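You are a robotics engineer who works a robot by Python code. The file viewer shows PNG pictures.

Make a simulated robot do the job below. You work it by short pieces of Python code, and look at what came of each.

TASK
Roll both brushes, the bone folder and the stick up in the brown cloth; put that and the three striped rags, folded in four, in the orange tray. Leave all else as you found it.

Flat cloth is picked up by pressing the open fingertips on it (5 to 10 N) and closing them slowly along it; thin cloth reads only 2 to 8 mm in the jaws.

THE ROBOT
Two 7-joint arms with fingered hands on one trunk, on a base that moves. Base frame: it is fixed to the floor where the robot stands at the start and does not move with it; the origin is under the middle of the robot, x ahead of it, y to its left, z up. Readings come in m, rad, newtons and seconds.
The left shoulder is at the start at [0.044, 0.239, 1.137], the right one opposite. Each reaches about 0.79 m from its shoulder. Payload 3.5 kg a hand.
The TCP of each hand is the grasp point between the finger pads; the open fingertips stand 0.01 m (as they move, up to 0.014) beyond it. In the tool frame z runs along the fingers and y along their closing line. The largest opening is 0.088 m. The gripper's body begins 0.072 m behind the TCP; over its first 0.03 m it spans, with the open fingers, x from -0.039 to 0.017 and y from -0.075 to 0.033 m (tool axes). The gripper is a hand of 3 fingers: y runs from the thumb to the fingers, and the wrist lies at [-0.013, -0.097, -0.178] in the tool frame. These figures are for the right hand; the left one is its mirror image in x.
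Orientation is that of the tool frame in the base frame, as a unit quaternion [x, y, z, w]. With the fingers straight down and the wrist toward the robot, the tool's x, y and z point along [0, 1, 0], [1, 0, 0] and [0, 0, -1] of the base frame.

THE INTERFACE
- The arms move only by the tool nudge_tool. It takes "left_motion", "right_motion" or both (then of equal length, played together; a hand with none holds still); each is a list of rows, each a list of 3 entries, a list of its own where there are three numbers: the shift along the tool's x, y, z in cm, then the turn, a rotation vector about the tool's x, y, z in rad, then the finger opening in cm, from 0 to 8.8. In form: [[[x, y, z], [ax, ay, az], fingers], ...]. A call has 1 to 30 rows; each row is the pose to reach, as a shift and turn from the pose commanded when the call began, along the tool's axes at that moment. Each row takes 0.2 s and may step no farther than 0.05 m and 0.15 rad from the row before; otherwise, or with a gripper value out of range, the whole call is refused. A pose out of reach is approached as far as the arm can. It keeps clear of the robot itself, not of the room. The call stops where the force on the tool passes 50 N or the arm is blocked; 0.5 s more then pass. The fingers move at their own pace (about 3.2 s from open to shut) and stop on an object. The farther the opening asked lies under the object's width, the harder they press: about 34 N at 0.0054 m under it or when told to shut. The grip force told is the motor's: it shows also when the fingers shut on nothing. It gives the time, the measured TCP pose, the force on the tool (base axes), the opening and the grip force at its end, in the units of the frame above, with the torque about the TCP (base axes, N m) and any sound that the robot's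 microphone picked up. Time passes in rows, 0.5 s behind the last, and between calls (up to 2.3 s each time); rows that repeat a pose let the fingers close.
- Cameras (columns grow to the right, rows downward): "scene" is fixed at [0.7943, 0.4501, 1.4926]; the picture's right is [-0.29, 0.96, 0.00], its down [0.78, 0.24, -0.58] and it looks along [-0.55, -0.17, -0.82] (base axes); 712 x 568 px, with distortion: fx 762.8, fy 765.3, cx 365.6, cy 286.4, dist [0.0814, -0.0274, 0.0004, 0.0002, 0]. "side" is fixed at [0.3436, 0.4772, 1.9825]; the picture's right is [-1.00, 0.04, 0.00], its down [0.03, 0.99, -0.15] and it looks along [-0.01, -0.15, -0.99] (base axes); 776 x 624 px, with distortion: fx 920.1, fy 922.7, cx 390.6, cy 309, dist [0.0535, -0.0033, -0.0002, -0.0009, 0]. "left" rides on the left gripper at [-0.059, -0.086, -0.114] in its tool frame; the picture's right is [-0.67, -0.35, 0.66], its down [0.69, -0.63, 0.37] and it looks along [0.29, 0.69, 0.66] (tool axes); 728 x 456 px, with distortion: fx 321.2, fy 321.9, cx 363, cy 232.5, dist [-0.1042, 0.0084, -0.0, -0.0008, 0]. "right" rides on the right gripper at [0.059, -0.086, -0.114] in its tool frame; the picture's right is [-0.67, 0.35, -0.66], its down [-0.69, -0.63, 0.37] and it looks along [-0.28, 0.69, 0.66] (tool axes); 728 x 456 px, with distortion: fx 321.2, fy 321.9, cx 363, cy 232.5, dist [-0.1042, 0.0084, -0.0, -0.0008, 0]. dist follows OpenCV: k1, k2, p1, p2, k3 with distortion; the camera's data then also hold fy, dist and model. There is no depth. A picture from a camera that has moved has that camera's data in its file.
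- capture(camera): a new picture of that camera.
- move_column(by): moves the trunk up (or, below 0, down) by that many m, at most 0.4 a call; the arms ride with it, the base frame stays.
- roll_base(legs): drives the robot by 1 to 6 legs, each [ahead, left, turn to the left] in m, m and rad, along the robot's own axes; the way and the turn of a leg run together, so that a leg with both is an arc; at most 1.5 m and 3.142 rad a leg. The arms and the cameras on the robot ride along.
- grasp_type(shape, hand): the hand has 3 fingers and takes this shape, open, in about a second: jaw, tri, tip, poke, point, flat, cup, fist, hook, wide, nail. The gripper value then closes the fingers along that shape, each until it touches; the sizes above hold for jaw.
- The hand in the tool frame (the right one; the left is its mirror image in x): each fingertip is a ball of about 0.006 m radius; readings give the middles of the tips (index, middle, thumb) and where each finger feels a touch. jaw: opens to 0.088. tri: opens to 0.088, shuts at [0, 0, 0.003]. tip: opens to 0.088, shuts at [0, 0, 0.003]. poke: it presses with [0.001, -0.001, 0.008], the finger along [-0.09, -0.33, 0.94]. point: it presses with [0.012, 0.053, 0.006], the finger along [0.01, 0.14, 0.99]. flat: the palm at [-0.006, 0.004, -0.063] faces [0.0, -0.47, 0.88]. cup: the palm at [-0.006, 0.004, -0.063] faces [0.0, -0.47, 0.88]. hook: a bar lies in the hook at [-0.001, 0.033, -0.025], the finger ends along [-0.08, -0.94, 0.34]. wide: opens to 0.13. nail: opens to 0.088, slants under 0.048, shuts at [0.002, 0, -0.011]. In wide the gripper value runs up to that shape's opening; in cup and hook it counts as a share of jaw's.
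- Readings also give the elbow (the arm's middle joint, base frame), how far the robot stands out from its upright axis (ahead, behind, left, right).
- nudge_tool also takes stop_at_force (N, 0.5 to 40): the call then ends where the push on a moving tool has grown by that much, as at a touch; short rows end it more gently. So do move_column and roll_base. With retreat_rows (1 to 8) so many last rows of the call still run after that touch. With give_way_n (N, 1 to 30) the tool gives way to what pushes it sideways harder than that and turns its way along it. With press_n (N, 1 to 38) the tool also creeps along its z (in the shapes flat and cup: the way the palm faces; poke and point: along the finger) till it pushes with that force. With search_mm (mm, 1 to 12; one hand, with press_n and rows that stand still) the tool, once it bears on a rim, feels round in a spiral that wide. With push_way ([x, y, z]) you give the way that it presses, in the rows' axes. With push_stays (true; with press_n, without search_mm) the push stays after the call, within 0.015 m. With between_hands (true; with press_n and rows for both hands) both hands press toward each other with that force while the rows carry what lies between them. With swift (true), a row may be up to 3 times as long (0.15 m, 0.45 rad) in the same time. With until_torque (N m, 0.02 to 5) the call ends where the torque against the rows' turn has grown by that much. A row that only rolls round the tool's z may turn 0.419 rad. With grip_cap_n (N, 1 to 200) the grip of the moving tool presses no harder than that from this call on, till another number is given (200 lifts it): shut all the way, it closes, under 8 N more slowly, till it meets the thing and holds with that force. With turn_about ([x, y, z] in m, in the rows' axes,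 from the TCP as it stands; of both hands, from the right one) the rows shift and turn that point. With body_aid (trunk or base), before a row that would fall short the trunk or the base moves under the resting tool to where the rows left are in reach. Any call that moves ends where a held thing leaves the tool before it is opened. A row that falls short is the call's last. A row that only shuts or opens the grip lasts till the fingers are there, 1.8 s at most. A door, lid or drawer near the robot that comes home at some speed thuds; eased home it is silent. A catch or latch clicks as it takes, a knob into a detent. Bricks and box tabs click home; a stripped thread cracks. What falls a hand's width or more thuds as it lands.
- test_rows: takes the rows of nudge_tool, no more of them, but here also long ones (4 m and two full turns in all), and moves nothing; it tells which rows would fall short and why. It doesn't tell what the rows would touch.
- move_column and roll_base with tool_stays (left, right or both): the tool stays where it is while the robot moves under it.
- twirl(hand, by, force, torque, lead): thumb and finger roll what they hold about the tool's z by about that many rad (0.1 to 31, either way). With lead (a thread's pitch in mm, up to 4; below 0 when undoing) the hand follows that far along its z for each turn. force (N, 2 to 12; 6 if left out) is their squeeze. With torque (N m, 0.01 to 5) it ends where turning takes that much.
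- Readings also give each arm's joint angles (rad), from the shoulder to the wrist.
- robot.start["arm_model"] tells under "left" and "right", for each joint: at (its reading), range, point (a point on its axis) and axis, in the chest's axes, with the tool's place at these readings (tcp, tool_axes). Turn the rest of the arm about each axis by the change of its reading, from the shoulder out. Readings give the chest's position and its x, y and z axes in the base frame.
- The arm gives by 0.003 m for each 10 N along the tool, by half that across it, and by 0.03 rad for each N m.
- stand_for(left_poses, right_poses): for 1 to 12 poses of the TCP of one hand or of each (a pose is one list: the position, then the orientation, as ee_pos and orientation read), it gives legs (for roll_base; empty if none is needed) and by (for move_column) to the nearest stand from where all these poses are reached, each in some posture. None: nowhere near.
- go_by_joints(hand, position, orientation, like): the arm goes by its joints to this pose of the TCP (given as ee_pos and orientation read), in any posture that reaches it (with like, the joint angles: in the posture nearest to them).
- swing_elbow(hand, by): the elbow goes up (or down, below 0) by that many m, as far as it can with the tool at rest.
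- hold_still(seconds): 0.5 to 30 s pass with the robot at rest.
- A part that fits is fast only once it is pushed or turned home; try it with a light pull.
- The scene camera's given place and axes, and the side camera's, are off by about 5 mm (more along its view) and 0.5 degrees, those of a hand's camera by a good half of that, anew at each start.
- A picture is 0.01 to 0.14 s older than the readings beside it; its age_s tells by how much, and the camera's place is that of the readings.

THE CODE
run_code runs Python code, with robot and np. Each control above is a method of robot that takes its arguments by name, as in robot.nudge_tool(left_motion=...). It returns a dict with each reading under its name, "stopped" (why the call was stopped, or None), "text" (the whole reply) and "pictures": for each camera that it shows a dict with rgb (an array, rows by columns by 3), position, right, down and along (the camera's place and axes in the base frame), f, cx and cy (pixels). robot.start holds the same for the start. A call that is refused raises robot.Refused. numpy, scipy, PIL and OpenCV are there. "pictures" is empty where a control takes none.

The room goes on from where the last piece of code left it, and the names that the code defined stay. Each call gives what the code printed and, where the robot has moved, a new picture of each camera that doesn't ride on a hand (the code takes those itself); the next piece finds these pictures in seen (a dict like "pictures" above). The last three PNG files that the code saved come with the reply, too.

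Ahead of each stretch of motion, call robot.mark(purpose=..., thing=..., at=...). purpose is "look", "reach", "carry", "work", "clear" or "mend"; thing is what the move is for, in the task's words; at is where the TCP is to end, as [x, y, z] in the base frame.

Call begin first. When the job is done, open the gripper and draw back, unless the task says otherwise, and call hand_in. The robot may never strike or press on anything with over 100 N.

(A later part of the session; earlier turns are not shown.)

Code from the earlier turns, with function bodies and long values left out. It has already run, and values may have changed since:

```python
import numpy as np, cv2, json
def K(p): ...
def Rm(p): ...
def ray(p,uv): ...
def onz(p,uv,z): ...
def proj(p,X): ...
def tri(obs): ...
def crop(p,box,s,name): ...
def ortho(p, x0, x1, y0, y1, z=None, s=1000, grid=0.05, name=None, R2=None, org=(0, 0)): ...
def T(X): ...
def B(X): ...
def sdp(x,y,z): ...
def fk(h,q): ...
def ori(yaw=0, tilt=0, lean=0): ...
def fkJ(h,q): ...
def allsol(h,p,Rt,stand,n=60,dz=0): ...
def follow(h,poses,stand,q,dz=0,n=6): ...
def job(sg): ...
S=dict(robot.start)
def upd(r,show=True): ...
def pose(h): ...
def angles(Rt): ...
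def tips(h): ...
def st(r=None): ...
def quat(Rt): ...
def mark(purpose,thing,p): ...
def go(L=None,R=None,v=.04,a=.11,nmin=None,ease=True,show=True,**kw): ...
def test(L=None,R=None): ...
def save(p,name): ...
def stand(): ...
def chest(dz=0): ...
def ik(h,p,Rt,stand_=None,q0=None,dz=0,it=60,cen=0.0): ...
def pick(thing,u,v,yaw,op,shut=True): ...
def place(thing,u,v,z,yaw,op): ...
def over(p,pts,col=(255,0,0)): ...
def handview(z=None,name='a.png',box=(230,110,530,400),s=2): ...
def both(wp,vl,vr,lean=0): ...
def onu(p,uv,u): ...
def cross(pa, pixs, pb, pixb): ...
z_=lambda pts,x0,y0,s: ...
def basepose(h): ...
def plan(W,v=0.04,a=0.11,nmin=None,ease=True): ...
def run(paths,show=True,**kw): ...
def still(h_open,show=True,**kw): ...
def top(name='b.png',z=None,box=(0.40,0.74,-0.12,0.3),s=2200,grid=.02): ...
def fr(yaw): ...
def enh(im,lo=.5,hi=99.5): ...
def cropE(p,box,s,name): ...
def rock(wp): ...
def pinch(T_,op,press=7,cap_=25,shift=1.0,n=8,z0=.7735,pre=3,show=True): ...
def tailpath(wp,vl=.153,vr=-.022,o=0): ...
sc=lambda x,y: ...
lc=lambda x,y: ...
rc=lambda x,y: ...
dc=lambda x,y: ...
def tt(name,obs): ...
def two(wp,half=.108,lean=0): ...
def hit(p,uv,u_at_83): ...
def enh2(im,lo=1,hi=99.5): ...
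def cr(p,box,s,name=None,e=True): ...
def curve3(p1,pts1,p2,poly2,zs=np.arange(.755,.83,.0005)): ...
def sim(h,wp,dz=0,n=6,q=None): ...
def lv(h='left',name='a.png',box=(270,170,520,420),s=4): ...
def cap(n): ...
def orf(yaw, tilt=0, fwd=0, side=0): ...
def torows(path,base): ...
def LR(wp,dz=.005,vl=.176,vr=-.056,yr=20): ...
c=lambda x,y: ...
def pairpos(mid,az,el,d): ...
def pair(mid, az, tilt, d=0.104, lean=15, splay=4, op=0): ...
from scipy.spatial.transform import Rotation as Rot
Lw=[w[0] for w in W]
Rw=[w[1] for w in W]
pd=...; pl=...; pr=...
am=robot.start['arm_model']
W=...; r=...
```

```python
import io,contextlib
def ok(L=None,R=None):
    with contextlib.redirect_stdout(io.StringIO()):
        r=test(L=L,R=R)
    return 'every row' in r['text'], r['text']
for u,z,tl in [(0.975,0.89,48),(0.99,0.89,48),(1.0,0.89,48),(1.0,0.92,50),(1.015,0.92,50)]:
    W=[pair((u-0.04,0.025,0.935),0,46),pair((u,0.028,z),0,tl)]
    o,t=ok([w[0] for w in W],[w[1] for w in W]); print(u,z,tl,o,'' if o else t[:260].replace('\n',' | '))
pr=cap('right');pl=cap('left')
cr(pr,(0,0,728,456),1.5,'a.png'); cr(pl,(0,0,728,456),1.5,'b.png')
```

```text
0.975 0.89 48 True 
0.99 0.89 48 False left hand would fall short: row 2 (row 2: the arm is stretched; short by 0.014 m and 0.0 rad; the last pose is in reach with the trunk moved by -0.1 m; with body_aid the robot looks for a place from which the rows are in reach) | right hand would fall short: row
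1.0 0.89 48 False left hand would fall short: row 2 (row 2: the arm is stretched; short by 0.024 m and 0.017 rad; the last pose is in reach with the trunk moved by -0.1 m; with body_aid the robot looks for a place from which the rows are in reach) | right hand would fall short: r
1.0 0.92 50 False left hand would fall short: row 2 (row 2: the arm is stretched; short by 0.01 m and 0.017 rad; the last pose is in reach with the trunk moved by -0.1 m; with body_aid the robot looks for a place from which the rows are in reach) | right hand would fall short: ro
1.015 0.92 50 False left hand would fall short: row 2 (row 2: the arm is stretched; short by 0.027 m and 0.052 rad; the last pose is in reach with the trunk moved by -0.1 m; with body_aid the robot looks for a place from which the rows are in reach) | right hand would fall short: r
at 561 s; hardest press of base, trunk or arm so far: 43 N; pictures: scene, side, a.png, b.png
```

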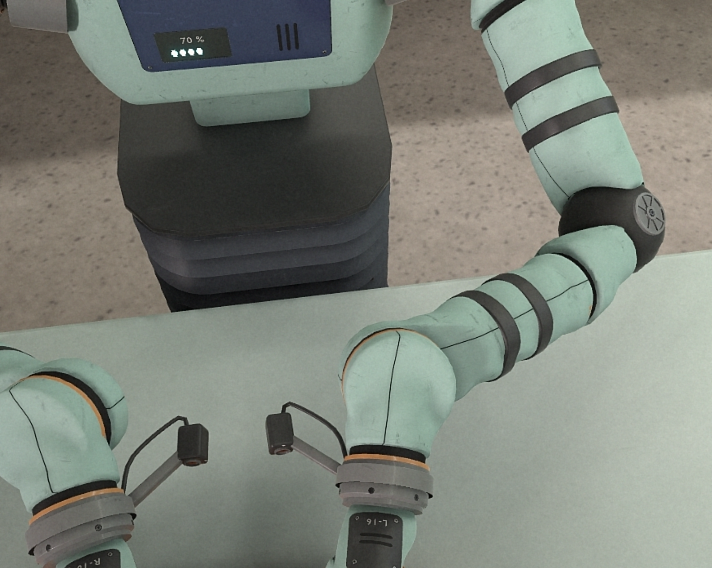

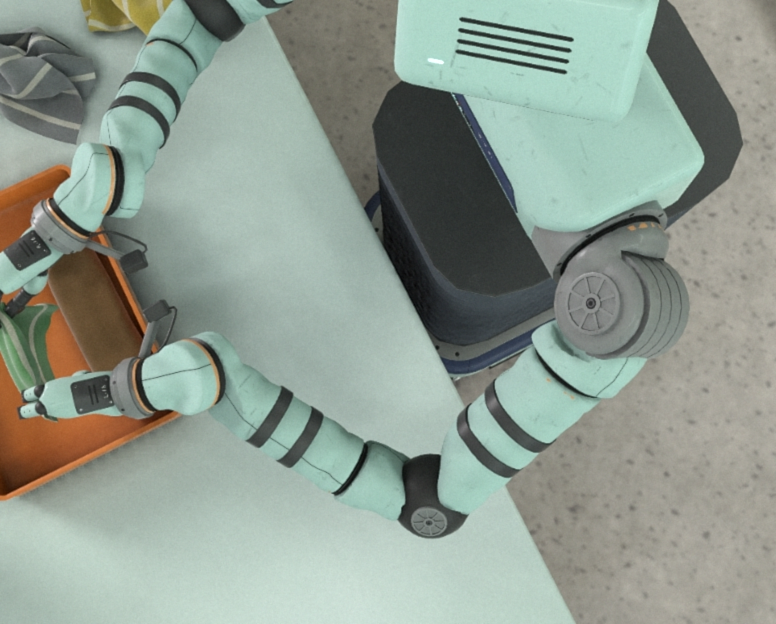

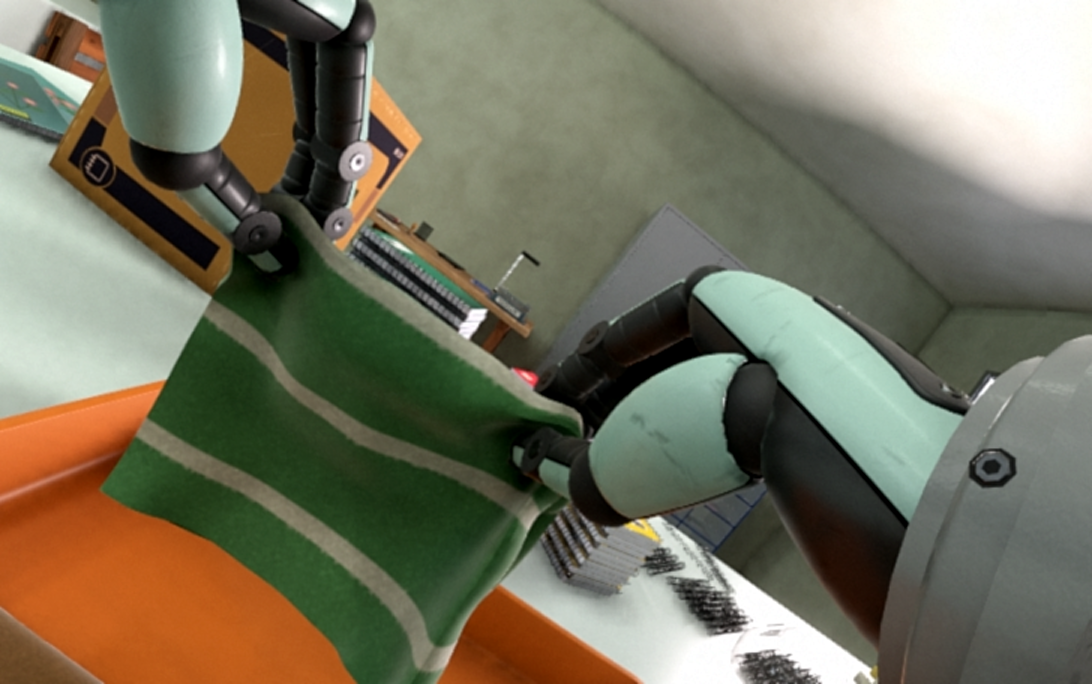

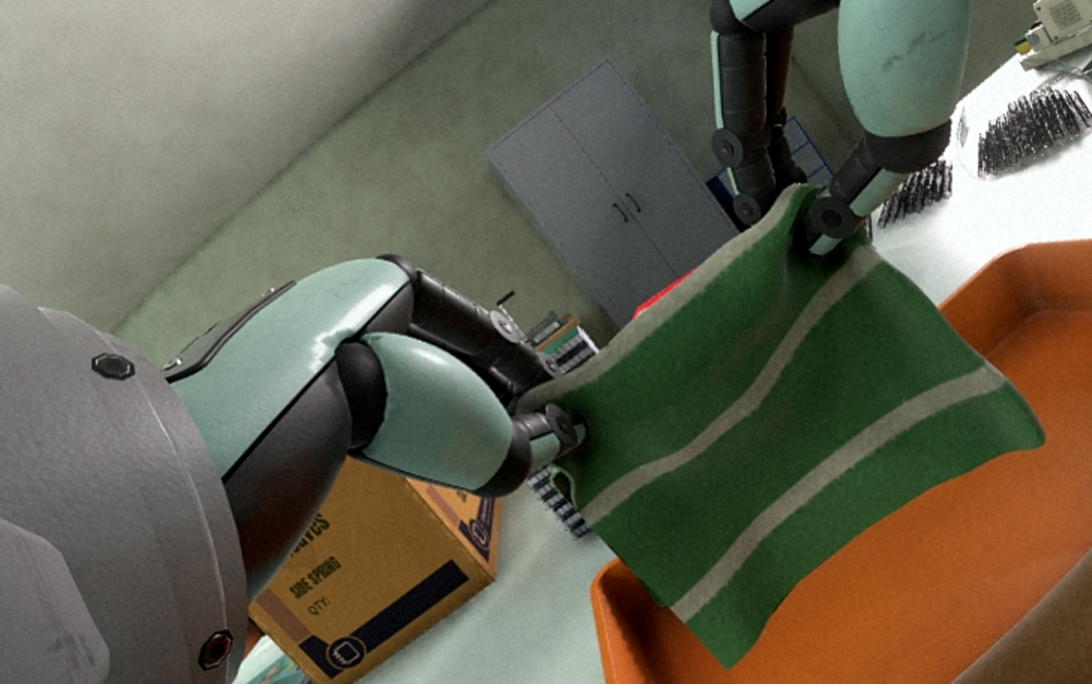

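```python
W=[pair((0.92,0.025,0.93),0,50,d=0.106),pair((0.95,0.028,0.90),0,54,d=0.106),pair((0.947,0.028,0.879),0,53,d=0.106),pair((0.915,0.028,0.863),0,50,d=0.106)]
Lw=[w[0] for w in W];Rw=[w[1] for w in W]
o,t=ok(Lw,Rw); print(o)
if o:
    mark('carry','green rag',Rw[-1][0])
    go(L=Lw,R=Rw,v=0.018,a=0.1)
    print(T(S['left_elbow']),T(S['right_elbow']))
    pr=cap('right');pl=cap('left');pd=cap('side')
    cr(pr,(0,0,728,456),1.5,'a.png'); cr(pl,(0,0,728,456),1.5,'b.png')
```

```text
True
t 564.2 stopped: None []
  l [0.915  0.0807 0.8619] [-6.1 49.8 10.2] w 0.0014 g 28.4 F [ 1.1 -2.2  1.4] q [ 1.01  0.31 -0.62  1.07 -0.57 -0.44  1.61]
  r [ 0.9148 -0.0248  0.8617] [  6.3  50.  -10.3] w 0.0035 g 28.2 F [-1.3  2.2  1.3] q [ 0.95  0.22 -0.41  1.07 -0.52 -0.34  1.29]
[0.4785 0.2968 0.917 ] [ 0.4653 -0.2181  0.901 ]
at 564 s; hardest press of base, trunk or arm so far: 43 N; pictures: scene, side, a.png, b.png
```

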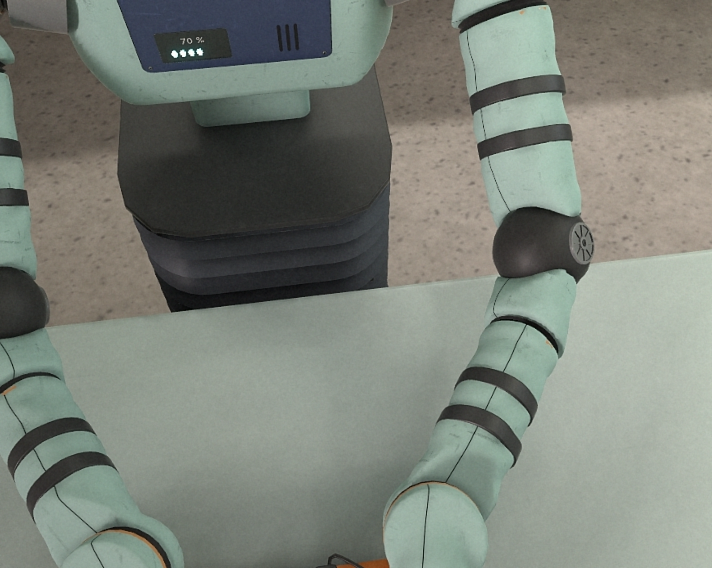

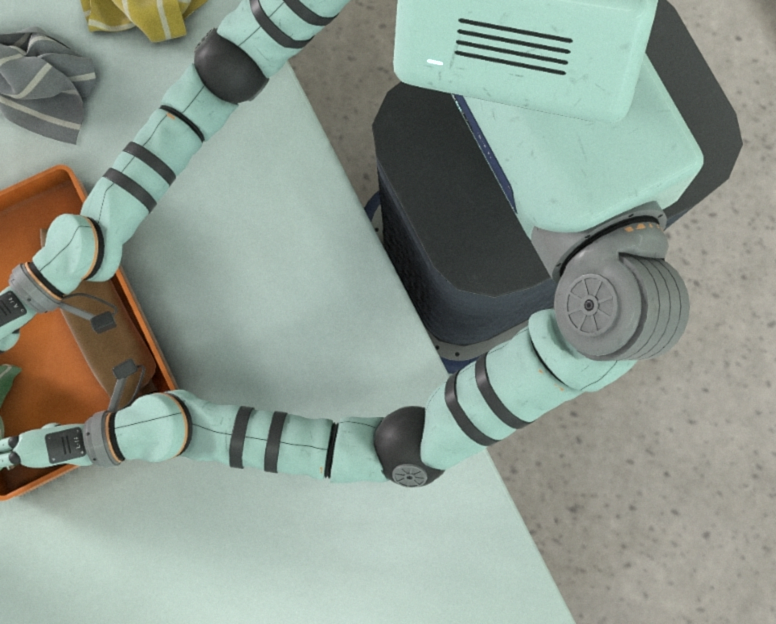

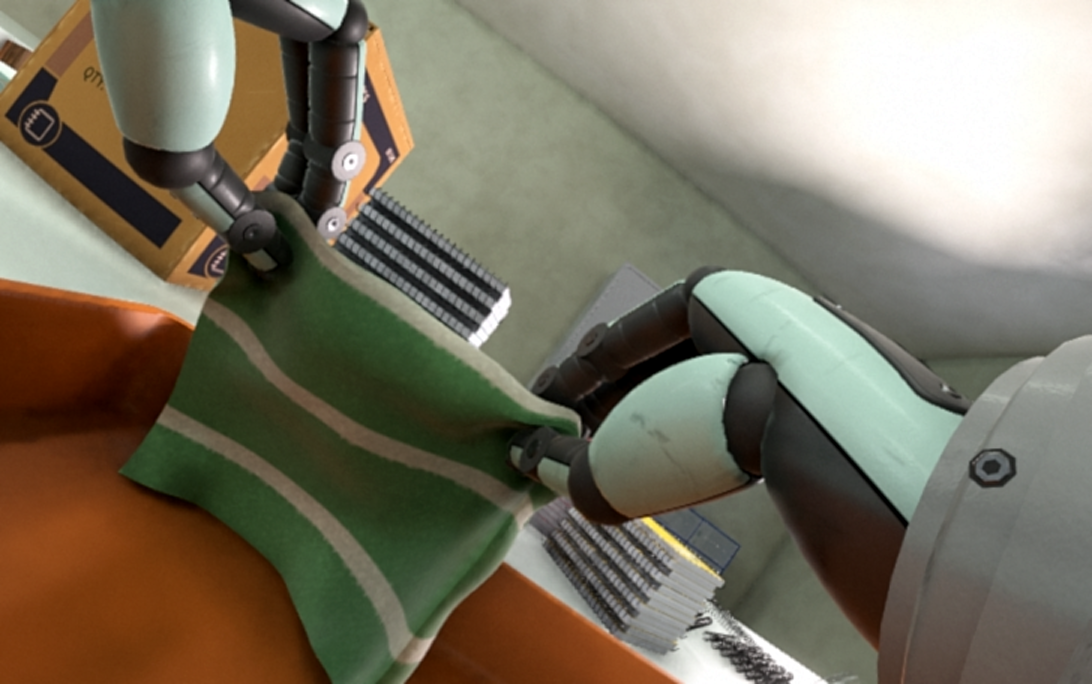

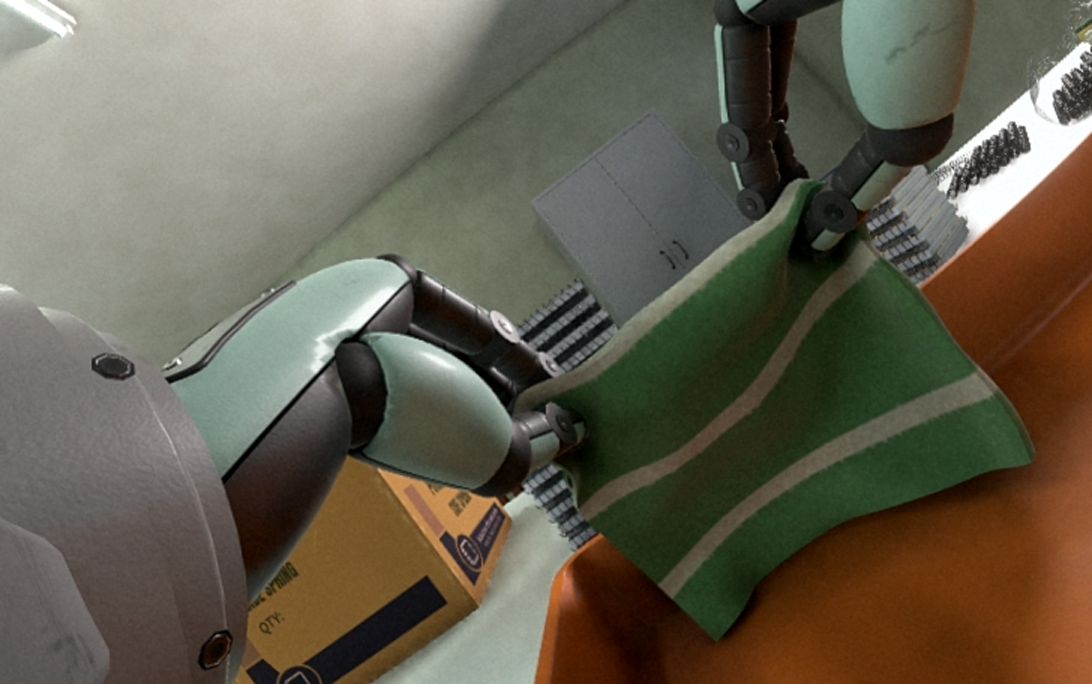

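```python
tt('BL',[(pr,(80,314.7)),(pl,(478.7,426.7))])
tt('BR',[(pl,(688,308)),(pd,(21,369))])
tt('s1 R',[(pl,(657,256)),(pr,(274,434))])
tt('s1 L',[(pl,(442,392)),(pr,(107,277))])
for uv in [(500,395),(520,372),(560,349),(600,335),(640,320)]:
    print(T(onz(pl,uv,0.766)))
```

```text
BL [0.9362 0.0845 0.7645] [array([ 2. , -2.2]), array([1.9, 2.3])]
BR [ 0.889  -0.0214  0.7788] [array([ 2.6, -1.5]), array([-0.1,  0.9])]
s1 R [ 0.9047 -0.0314  0.7957] [array([2.1, 1.5]), array([ 1.2, -2.3])]
s1 L [0.9499 0.0909 0.7852] [array([3.2, 3.7]), array([ 3.1, -3.9])]
[0.95   0.0651 0.766 ]
[0.9572 0.0473 0.766 ]
[0.9506 0.0209 0.766 ]
[0.9366 0.0015 0.766 ]
[ 0.924 -0.016  0.766]
at 564 s; hardest press of base, trunk or arm so far: 43 N; pictures: none, as the robot has not moved
```

```python
W=[pair((0.89,0.028,0.915),0,44,d=0.106),pair((0.76,0.028,0.93),0,25,d=0.106),pair((0.695,0.028,0.905),0,12,d=0.106),pair((0.71,0.028,0.872),0,10,d=0.106),pair((0.82,0.028,0.858),0,15,d=0.106),pair((0.885,0.028,0.825),0,22,d=0.106),pair((0.922,0.028,0.787),0,27,d=0.106)]
Lw=[w[0] for w in W];Rw=[w[1] for w in W]
sim('left',Lw,n=4); sim('right',Rw,n=4)
for tl in (20,24,28,32):
    o,t=ok([pair((0.922,0.028,0.787),0,tl,d=0.106)[0]],[pair((0.922,0.028,0.787),0,tl,d=0.106)[1]]); print(tl,o,'' if o else t[:200])
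```

```text
l [0.89  0.081 0.915] [-6. 44. 11.] [ 1.07  0.48 -0.72  1.35  0.01 -0.73  1.41] 0.0 [0.49 0.34 0.94]
l [0.76  0.081 0.93 ] [-4. 25. 13.] [ 0.96  0.58 -0.64  1.92  0.65 -1.45  1.46] 0.0 [0.47 0.38 0.93]
l [0.695 0.081 0.905] [-4. 12. 14.] [ 0.9   0.57 -0.61  2.06  0.92 -1.77  1.61] 0.0 [0.46 0.38 0.92]
l [0.71  0.081 0.872] [-4. 10. 14.] [ 0.88  0.56 -0.64  1.96  0.87 -1.64  1.54] 0.0 [0.45 0.38 0.92]
l [0.82  0.081 0.858] [-4. 15. 14.] [ 1.04  0.5  -0.67  1.49  0.73 -1.21  1.26] 0.0 [0.49 0.35 0.94]
l [0.885 0.081 0.825] [-4. 22. 13.] [ 1.11  0.41 -0.73  1.12  0.52 -0.8   1.12] 0.0 [0.5  0.31 0.95]
l [0.922 0.081 0.787] [-4. 27. 13.] [ 1.19  0.28 -0.76  0.72  0.3  -0.43  1.08] 0.0 [0.51 0.27 0.96]
r [ 0.89  -0.025  0.915] [  6.  44. -11.] [ 1.    0.39 -0.57  1.35  0.04 -0.71  1.2 ] 0.0 [ 0.48 -0.26  0.92]
r [ 0.76  -0.025  0.93 ] [  4.  25. -13.] [ 0.87  0.44 -0.49  1.91  0.62 -1.5   1.29] 0.0 [ 0.45 -0.29  0.9 ]
r [ 0.695 -0.025  0.905] [  4.  12. -14.] [ 0.8   0.4  -0.46  2.06  0.87 -1.86  1.45] 0.0 [ 0.44 -0.28  0.88]
r [ 0.71  -0.025  0.872] [  4.  10. -14.] [ 0.79  0.42 -0.5   1.95  0.83 -1.72  1.39] 0.0 [ 0.43 -0.29  0.88]
r [ 0.82  -0.025  0.858] [  4.  15. -14.] [ 0.98  0.41 -0.53  1.49  0.69 -1.27  1.14] 0.0 [ 0.48 -0.27  0.92]
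r [ 0.885 -0.025  0.825] [  4.  22. -13.] [ 1.07  0.35 -0.6   1.11  0.5  -0.83  1.  ] 0.0 [ 0.49 -0.24  0.94]
r [ 0.922 -0.025  0.787] [  4.  27. -13.] [ 1.16  0.25 -0.65  0.71  0.31 -0.43  0.95] 0.0 [ 0.51 -0.21  0.95]
20 True 
24 True 
28 True 
32 True
at 564 s; hardest press of base, trunk or arm so far: 43 N; pictures: scene, side
```

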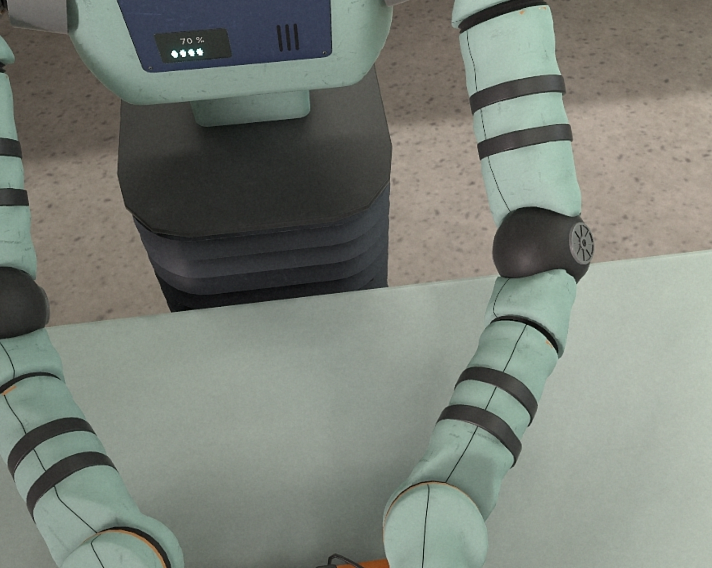

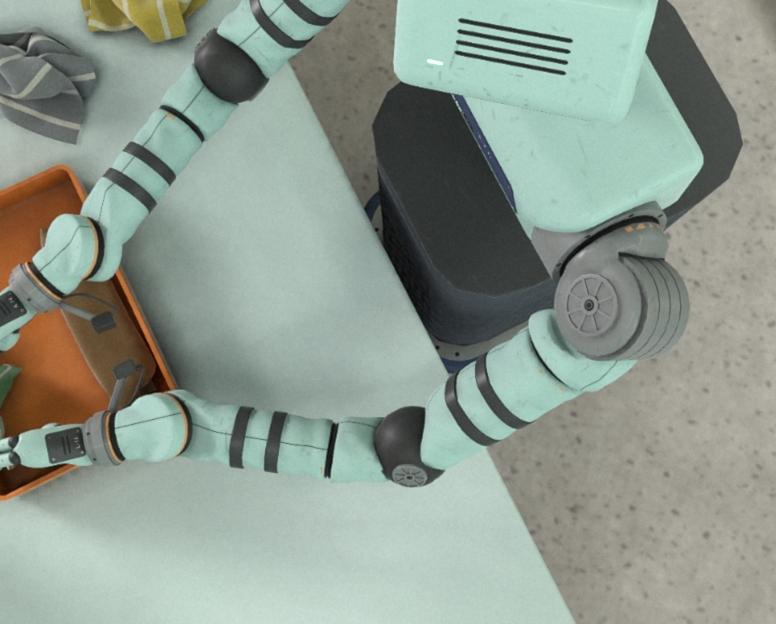

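```python
W=[pair((0.895,0.028,0.915),0,44,d=0.106),pair((0.77,0.028,0.935),0,26,d=0.106)]
mark('mend','green rag',W[-1][1][0])
go(L=[w[0] for w in W],R=[w[1] for w in W],v=0.03,a=0.1)
eL,eR=T(S['left_elbow']),T(S['right_elbow']); print(eL,eR)
if min(eL[2],eR[2])>0.885:
    W=[pair((0.70,0.028,0.915),0,16,d=0.106),pair((0.695,0.028,0.895),0,14,d=0.106)]
    go(L=[w[0] for w in W],R=[w[1] for w in W],v=0.025,a=0.1)
    eL,eR=T(S['left_elbow']),T(S['right_elbow']); print(eL,eR)
pr=cap('right');pl=cap('left');pd=cap('side');ps=cap('scene')
cr(pl,(0,0,728,456),1.5,'a.png'); cr(pd,(50,200,300,450),4,'b.png'); cr(ps,(100,368,450,568),3,'c.png')
```

```text
t 566.3 stopped: None []
  l [0.7697 0.0815 0.9367] [-4.5 26.1 13.3] w 0.0 g 27.9 F [ 0.9 -3.6  0.8] q [ 1.02  0.63 -0.7   1.9   0.65 -1.41  1.5 ]
  r [ 0.7695 -0.0255  0.9366] [  4.5  25.8 -12.9] w 0.0032 g 28.6 F [-0.6  3.   1.1] q [ 0.89  0.44 -0.48  1.89  0.61 -1.48  1.26]
[0.478 0.384 0.953] [ 0.4554 -0.2851  0.906 ]
t 568.7 stopped: None []
  l [0.6952 0.0814 0.8938] [-4.  13.8 13.7] w 0.0 g 28.1 F [-0.7 -1.   2.3] q [ 0.92  0.62 -0.7   2.07  0.86 -1.69  1.66]
  r [ 0.6957 -0.0242  0.8943] [  4.2  13.9 -14.2] w 0.0032 g 27.7 F [-2.1  1.   1.1] q [ 0.76  0.4  -0.47  2.07  0.8  -1.78  1.4 ]
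[0.4576 0.3901 0.93  ] [ 0.425  -0.2843  0.876 ]
at 569 s; hardest press of base, trunk or arm so far: 43 N; pictures: scene, side, a.png, b.png, c.png
```

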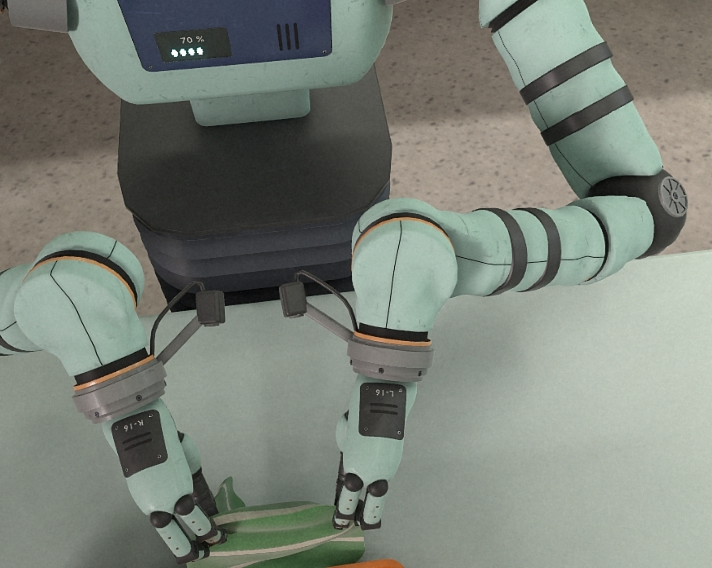

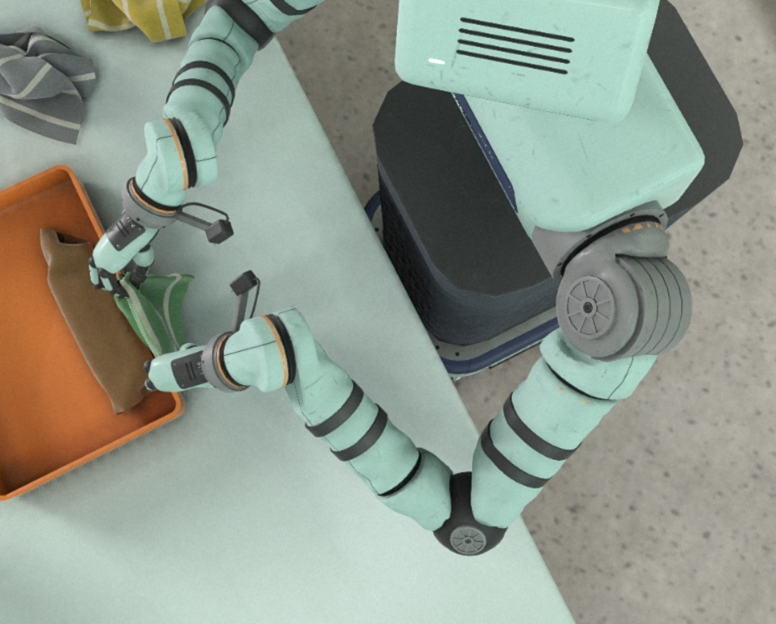

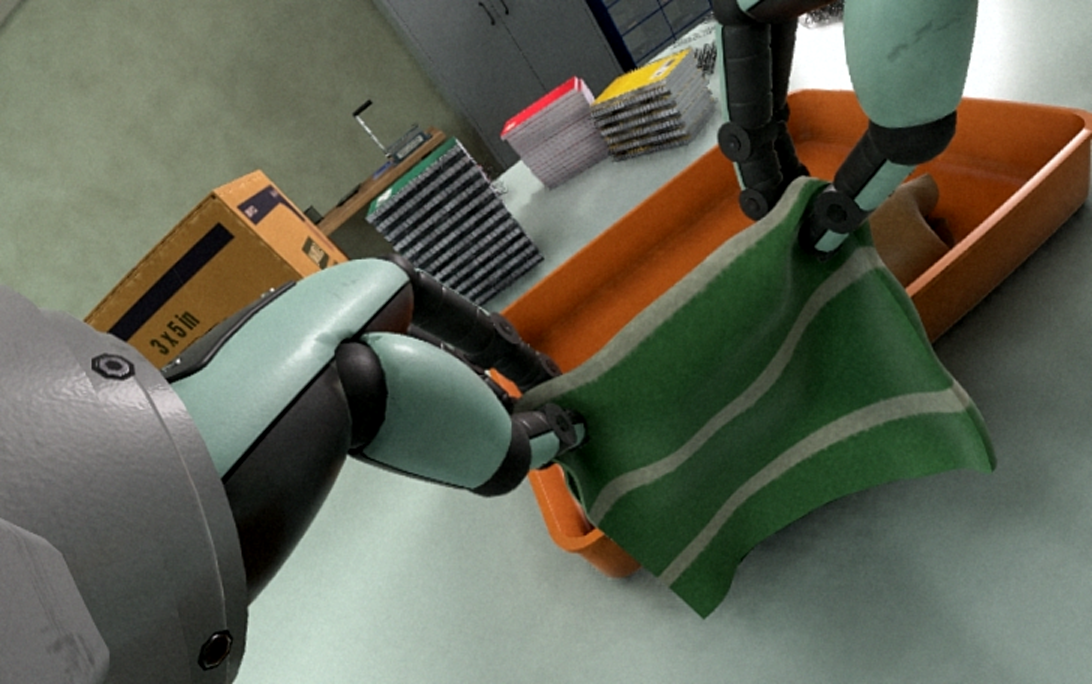

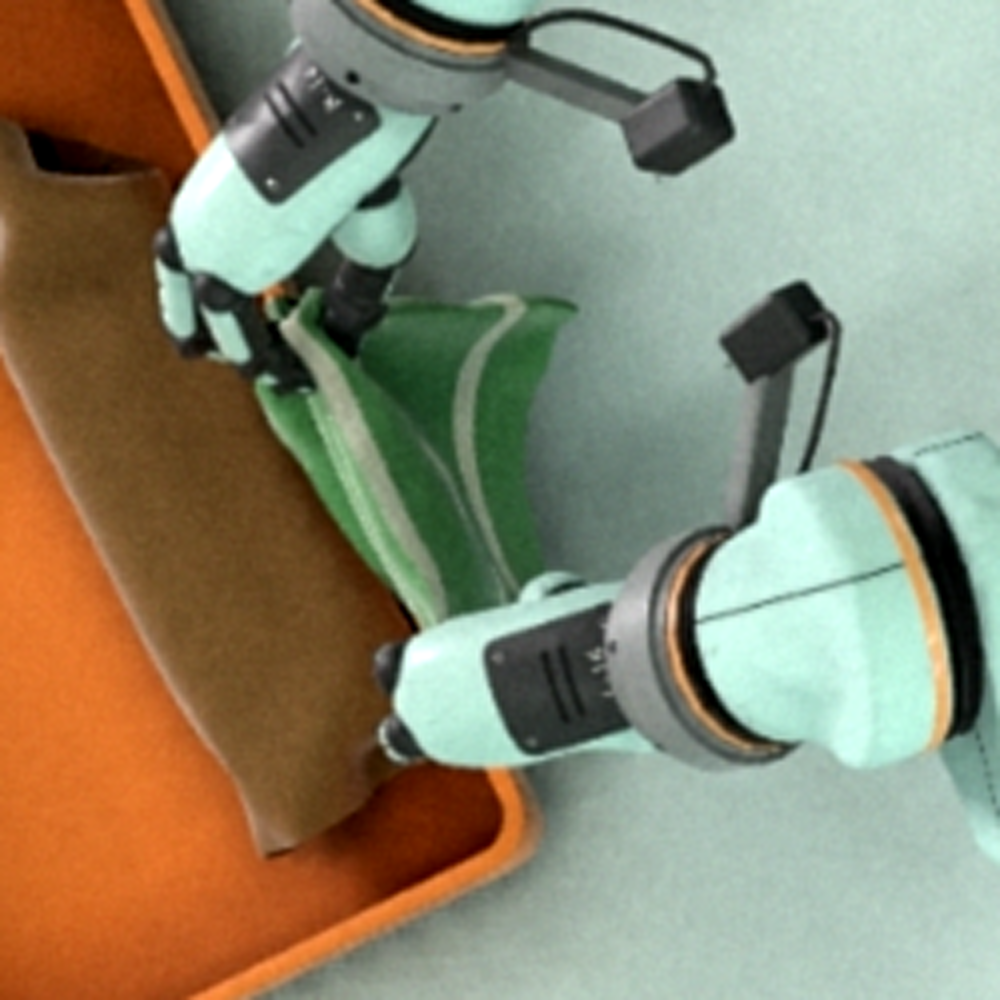

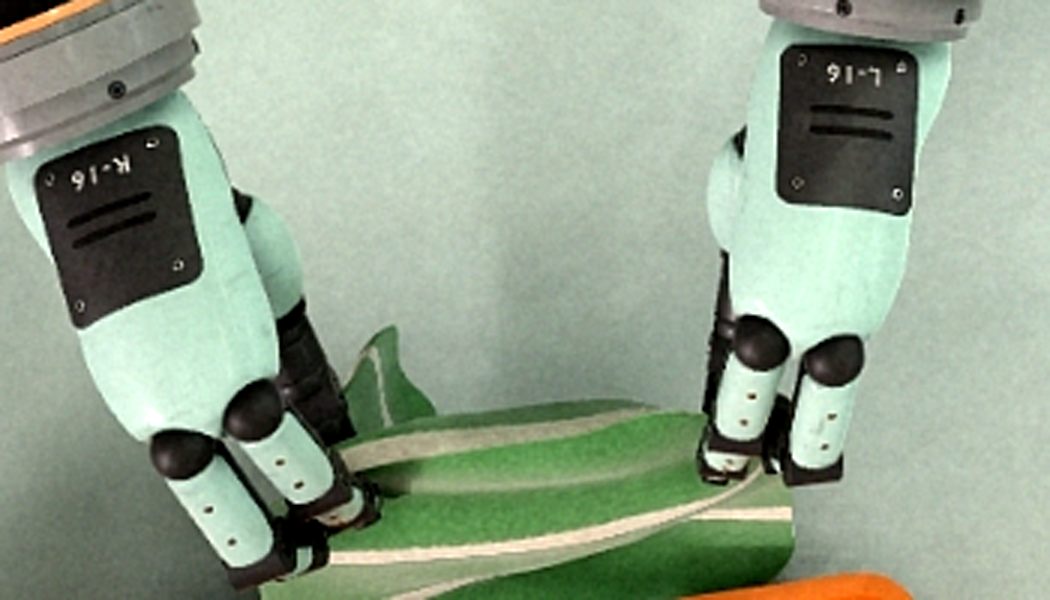

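```python
for tl in (10,14,17):
    p=pair((0.92,0.028,0.788),0,tl,d=0.106); o,t=ok([p[0]],[p[1]]); print(tl,o,'' if o else t[:120])
W=[pair((0.70,0.028,0.876),0,14,d=0.106),pair((0.76,0.028,0.866),0,12,d=0.106),pair((0.83,0.028,0.85),0,12,d=0.106),pair((0.885,0.028,0.822),0,14,d=0.106)]
Lw=[w[0] for w in W];Rw=[w[1] for w in W]
o,t=ok(Lw,Rw); print(o)
if o:
    mark('carry','green rag',(0.92,-0.025,0.788))
    go(L=Lw,R=Rw,v=0.02,a=0.1)
    eL,eR=T(S['left_elbow']),T(S['right_elbow']); print(eL,eR)
    pr=cap('right');pl=cap('left');pd=cap('side')
    cr(pl,(0,0,728,456),1.5,'a.png'); cr(pr,(0,0,728,456),1.5,'b.png'); cr(pd,(0,250,200,500),4,'c.png')
```

```text
10 True 
14 True 
17 True 
True
t 571.8 stopped: None []
  l [0.8854 0.0807 0.8217] [-4.3 13.8 14.1] w 0.0 g 27.9 F [-1.  -2.3  2.1] q [ 1.2   0.42 -0.78  1.04  0.78 -0.89  1.06]
  r [ 0.8856 -0.0259  0.8216] [  4.1  13.8 -13.7] w 0.0032 g 27.7 F [-2.6  1.5  1.7] q [ 1.13  0.32 -0.54  1.04  0.69 -0.97  0.91]
[0.513  0.3073 0.973 ] [ 0.5007 -0.23    0.949 ]
at 574 s; hardest press of base, trunk or arm so far: 43 N; pictures: scene, side, a.png, b.png, c.png
```

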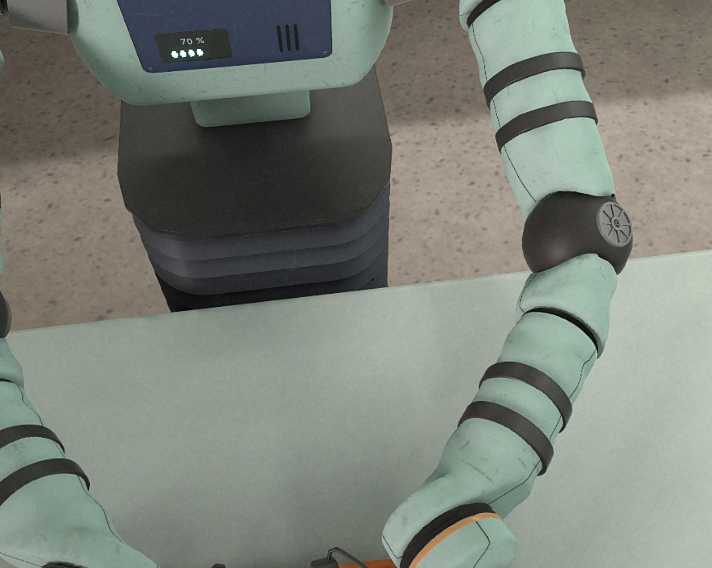

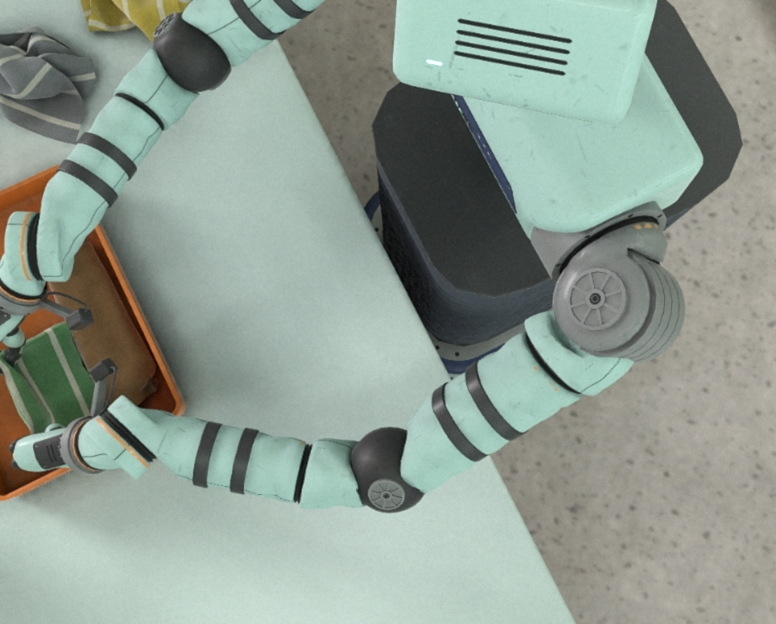

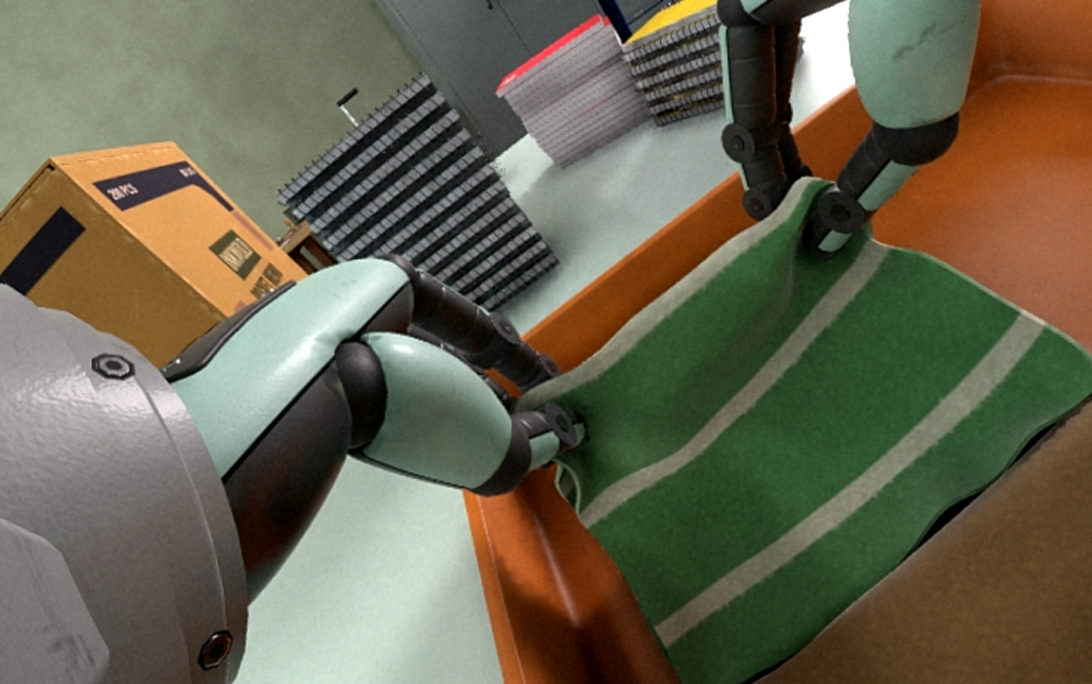

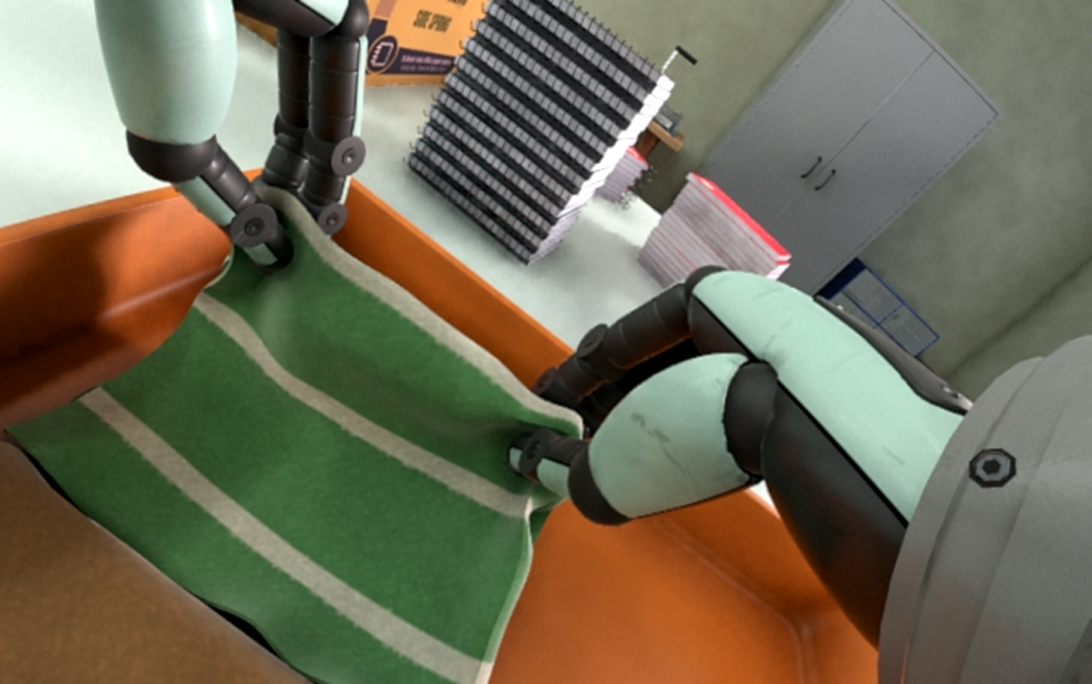

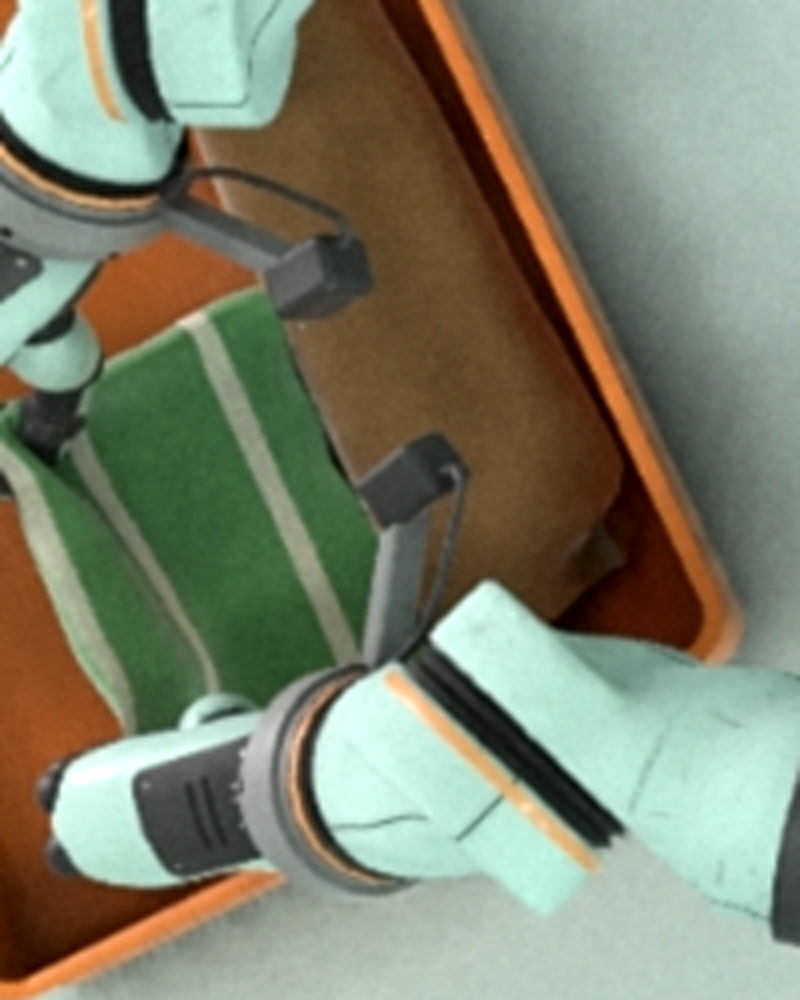

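```python
W=[pair((0.906,0.028,0.80),0,12,d=0.106),pair((0.917,0.028,0.786),0,10,d=0.106)]
go(L=[w[0] for w in W],R=[w[1] for w in W],v=0.015,a=0.1)
mark('clear','green rag',(0.86,-0.06,0.90))
still({'left':[0.024],'right':[0.024]})
pr=cap('right');pl=cap('left')
cr(pl,(0,0,728,456),1.5,'a.png'); cr(pr,(0,0,728,456),1.5,'b.png')
print(tips('left'),tips('right'))
```

```text
t 578.6 stopped: None []
  l [0.9192 0.0804 0.7852] [-3.8 10.2 14.3] w 0.0 g 27.9 F [-1.  -0.5  3.3] q [ 1.37  0.22 -0.78  0.43  1.   -0.63  0.64]
  r [ 0.9192 -0.0245  0.7856] [  4.2  10.3 -14.6] w 0.0032 g 27.7 F [-2.6  0.   2.9] q [ 1.34  0.19 -0.55  0.44  0.87 -0.67  0.55]
t 580.3 stopped: None []
  l [0.9194 0.0805 0.7851] [-3.8 10.2 14.3] w 0.0259 g 0.0 F [-1.  -0.2  2.8] q [ 1.37  0.22 -0.78  0.43  1.   -0.63  0.64]
  r [ 0.9193 -0.0246  0.7852] [  4.2  10.3 -14.5] w 0.0262 g 6.3 F [-2.6 -0.2  1.6] q [ 1.34  0.19 -0.55  0.44  0.86 -0.67  0.55]
[[0.9373 0.0733 0.7858]
 [0.9386 0.087  0.7829]
 [0.9005 0.0815 0.7802]] [[ 0.9368 -0.0175  0.7874]
 [ 0.9382 -0.0309  0.7835]
 [ 0.9006 -0.0255  0.7804]]
at 580 s; hardest press of base, trunk or arm so far: 43 N; pictures: scene, side, a.png, b.png
```

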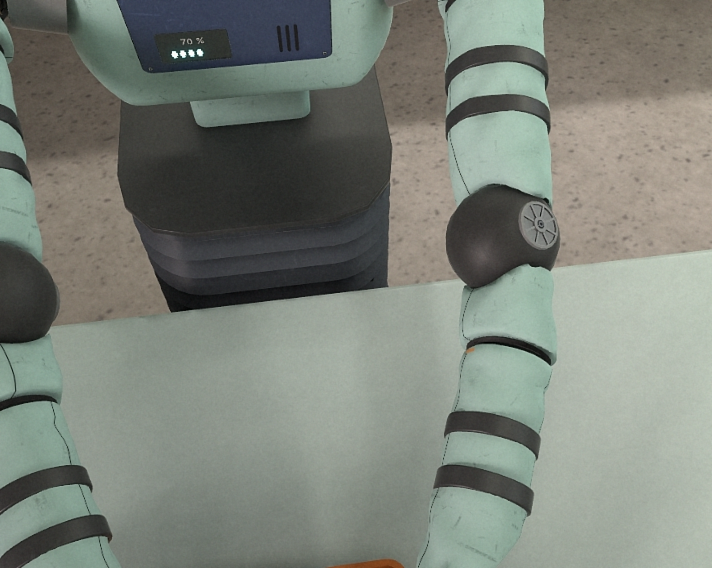

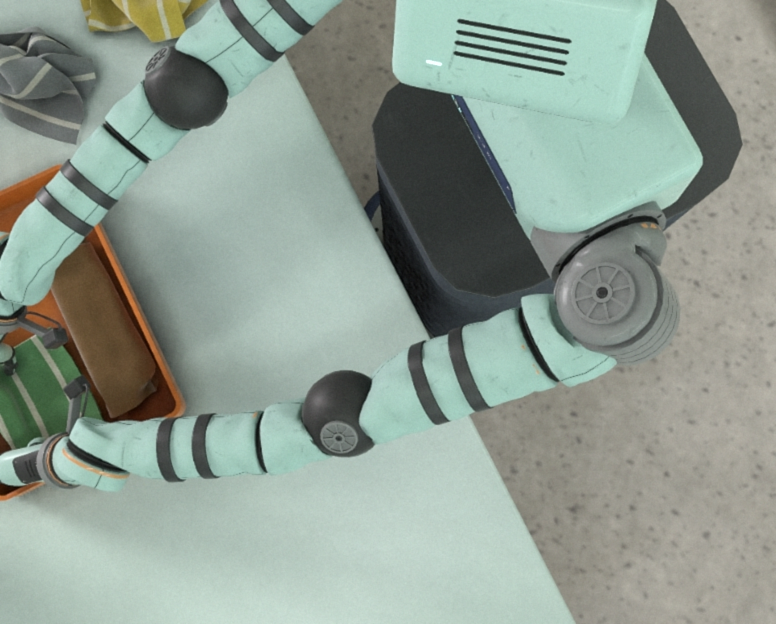

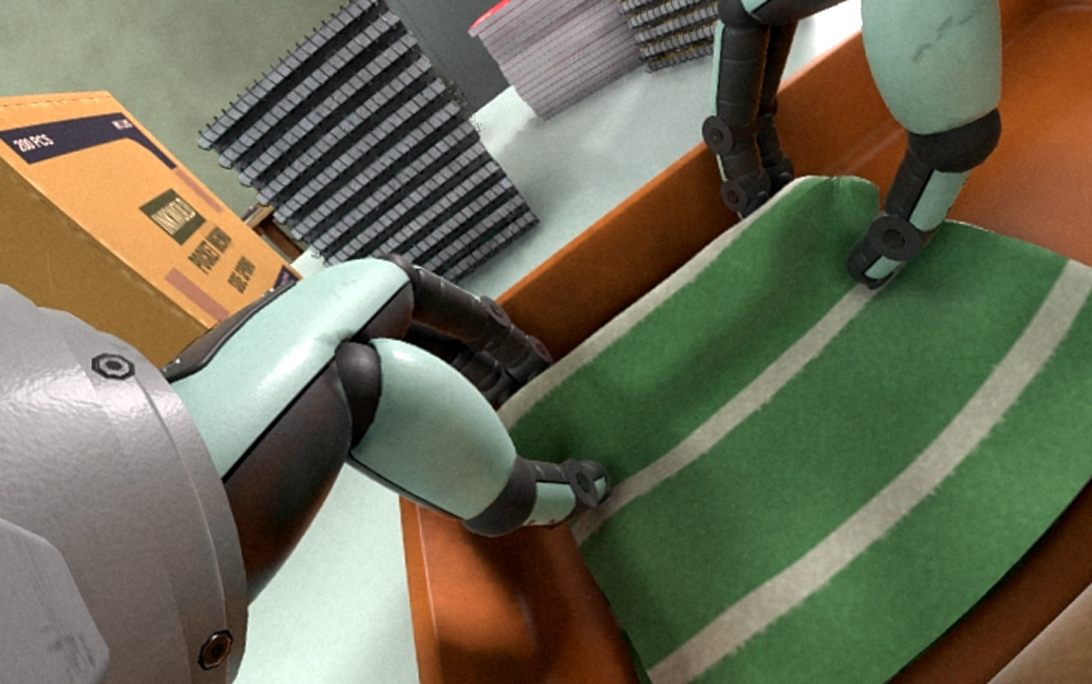

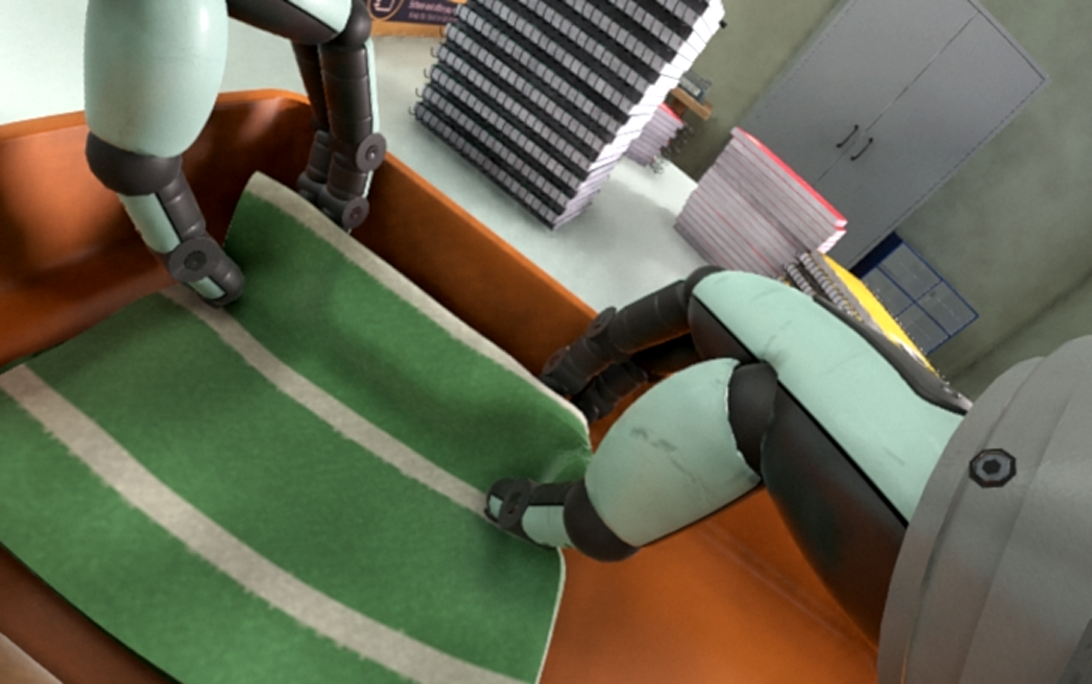

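```python
W=[pair((0.928,0.028,0.794),0,26,d=0.106,op=0.026),pair((0.934,0.028,0.825),0,28,d=0.106,op=0.026),pair((0.90,0.028,0.89),0,26,d=0.12,op=0.03)]
Lw=[w[0] for w in W];Rw=[w[1] for w in W]
o,t=ok(Lw,Rw); print(o,t[:200])
if o:
    go(L=Lw,R=Rw,v=0.018,a=0.08)
    pr=cap('right');pl=cap('left');pd=cap('side')
    cr(pl,(0,0,728,456),1.5,'a.png'); cr(pr,(0,0,728,456),1.5,'b.png'); cr(pd,(0,250,200,500),4,'c.png')
```

```text
True every row is in reach
left fingertips at the last pose, as now bent (base frame): [[0.796, 0.457, 0.897], [0.792, 0.47, 0.895], [0.763, 0.45, 0.881]]
right fingertips at the last pose, as now bent (ba
t 583.0 stopped: None []
  l [0.8973 0.0885 0.8906] [-4.4 26.  13.3] w 0.0308 g 0.1 F [ 0.3 -1.1  1.3] q [ 1.18  0.48 -0.73  1.22  0.57 -0.88  1.16]
  r [ 0.8974 -0.033   0.8905] [  4.5  25.5 -12.9] w 0.0294 g 0.1 F [-1.3  0.1 -0.3] q [ 1.11  0.38 -0.51  1.22  0.55 -0.94  0.96]
at 583 s; hardest press of base, trunk or arm so far: 43 N; pictures: scene, side, a.png, b.png, c.png
```

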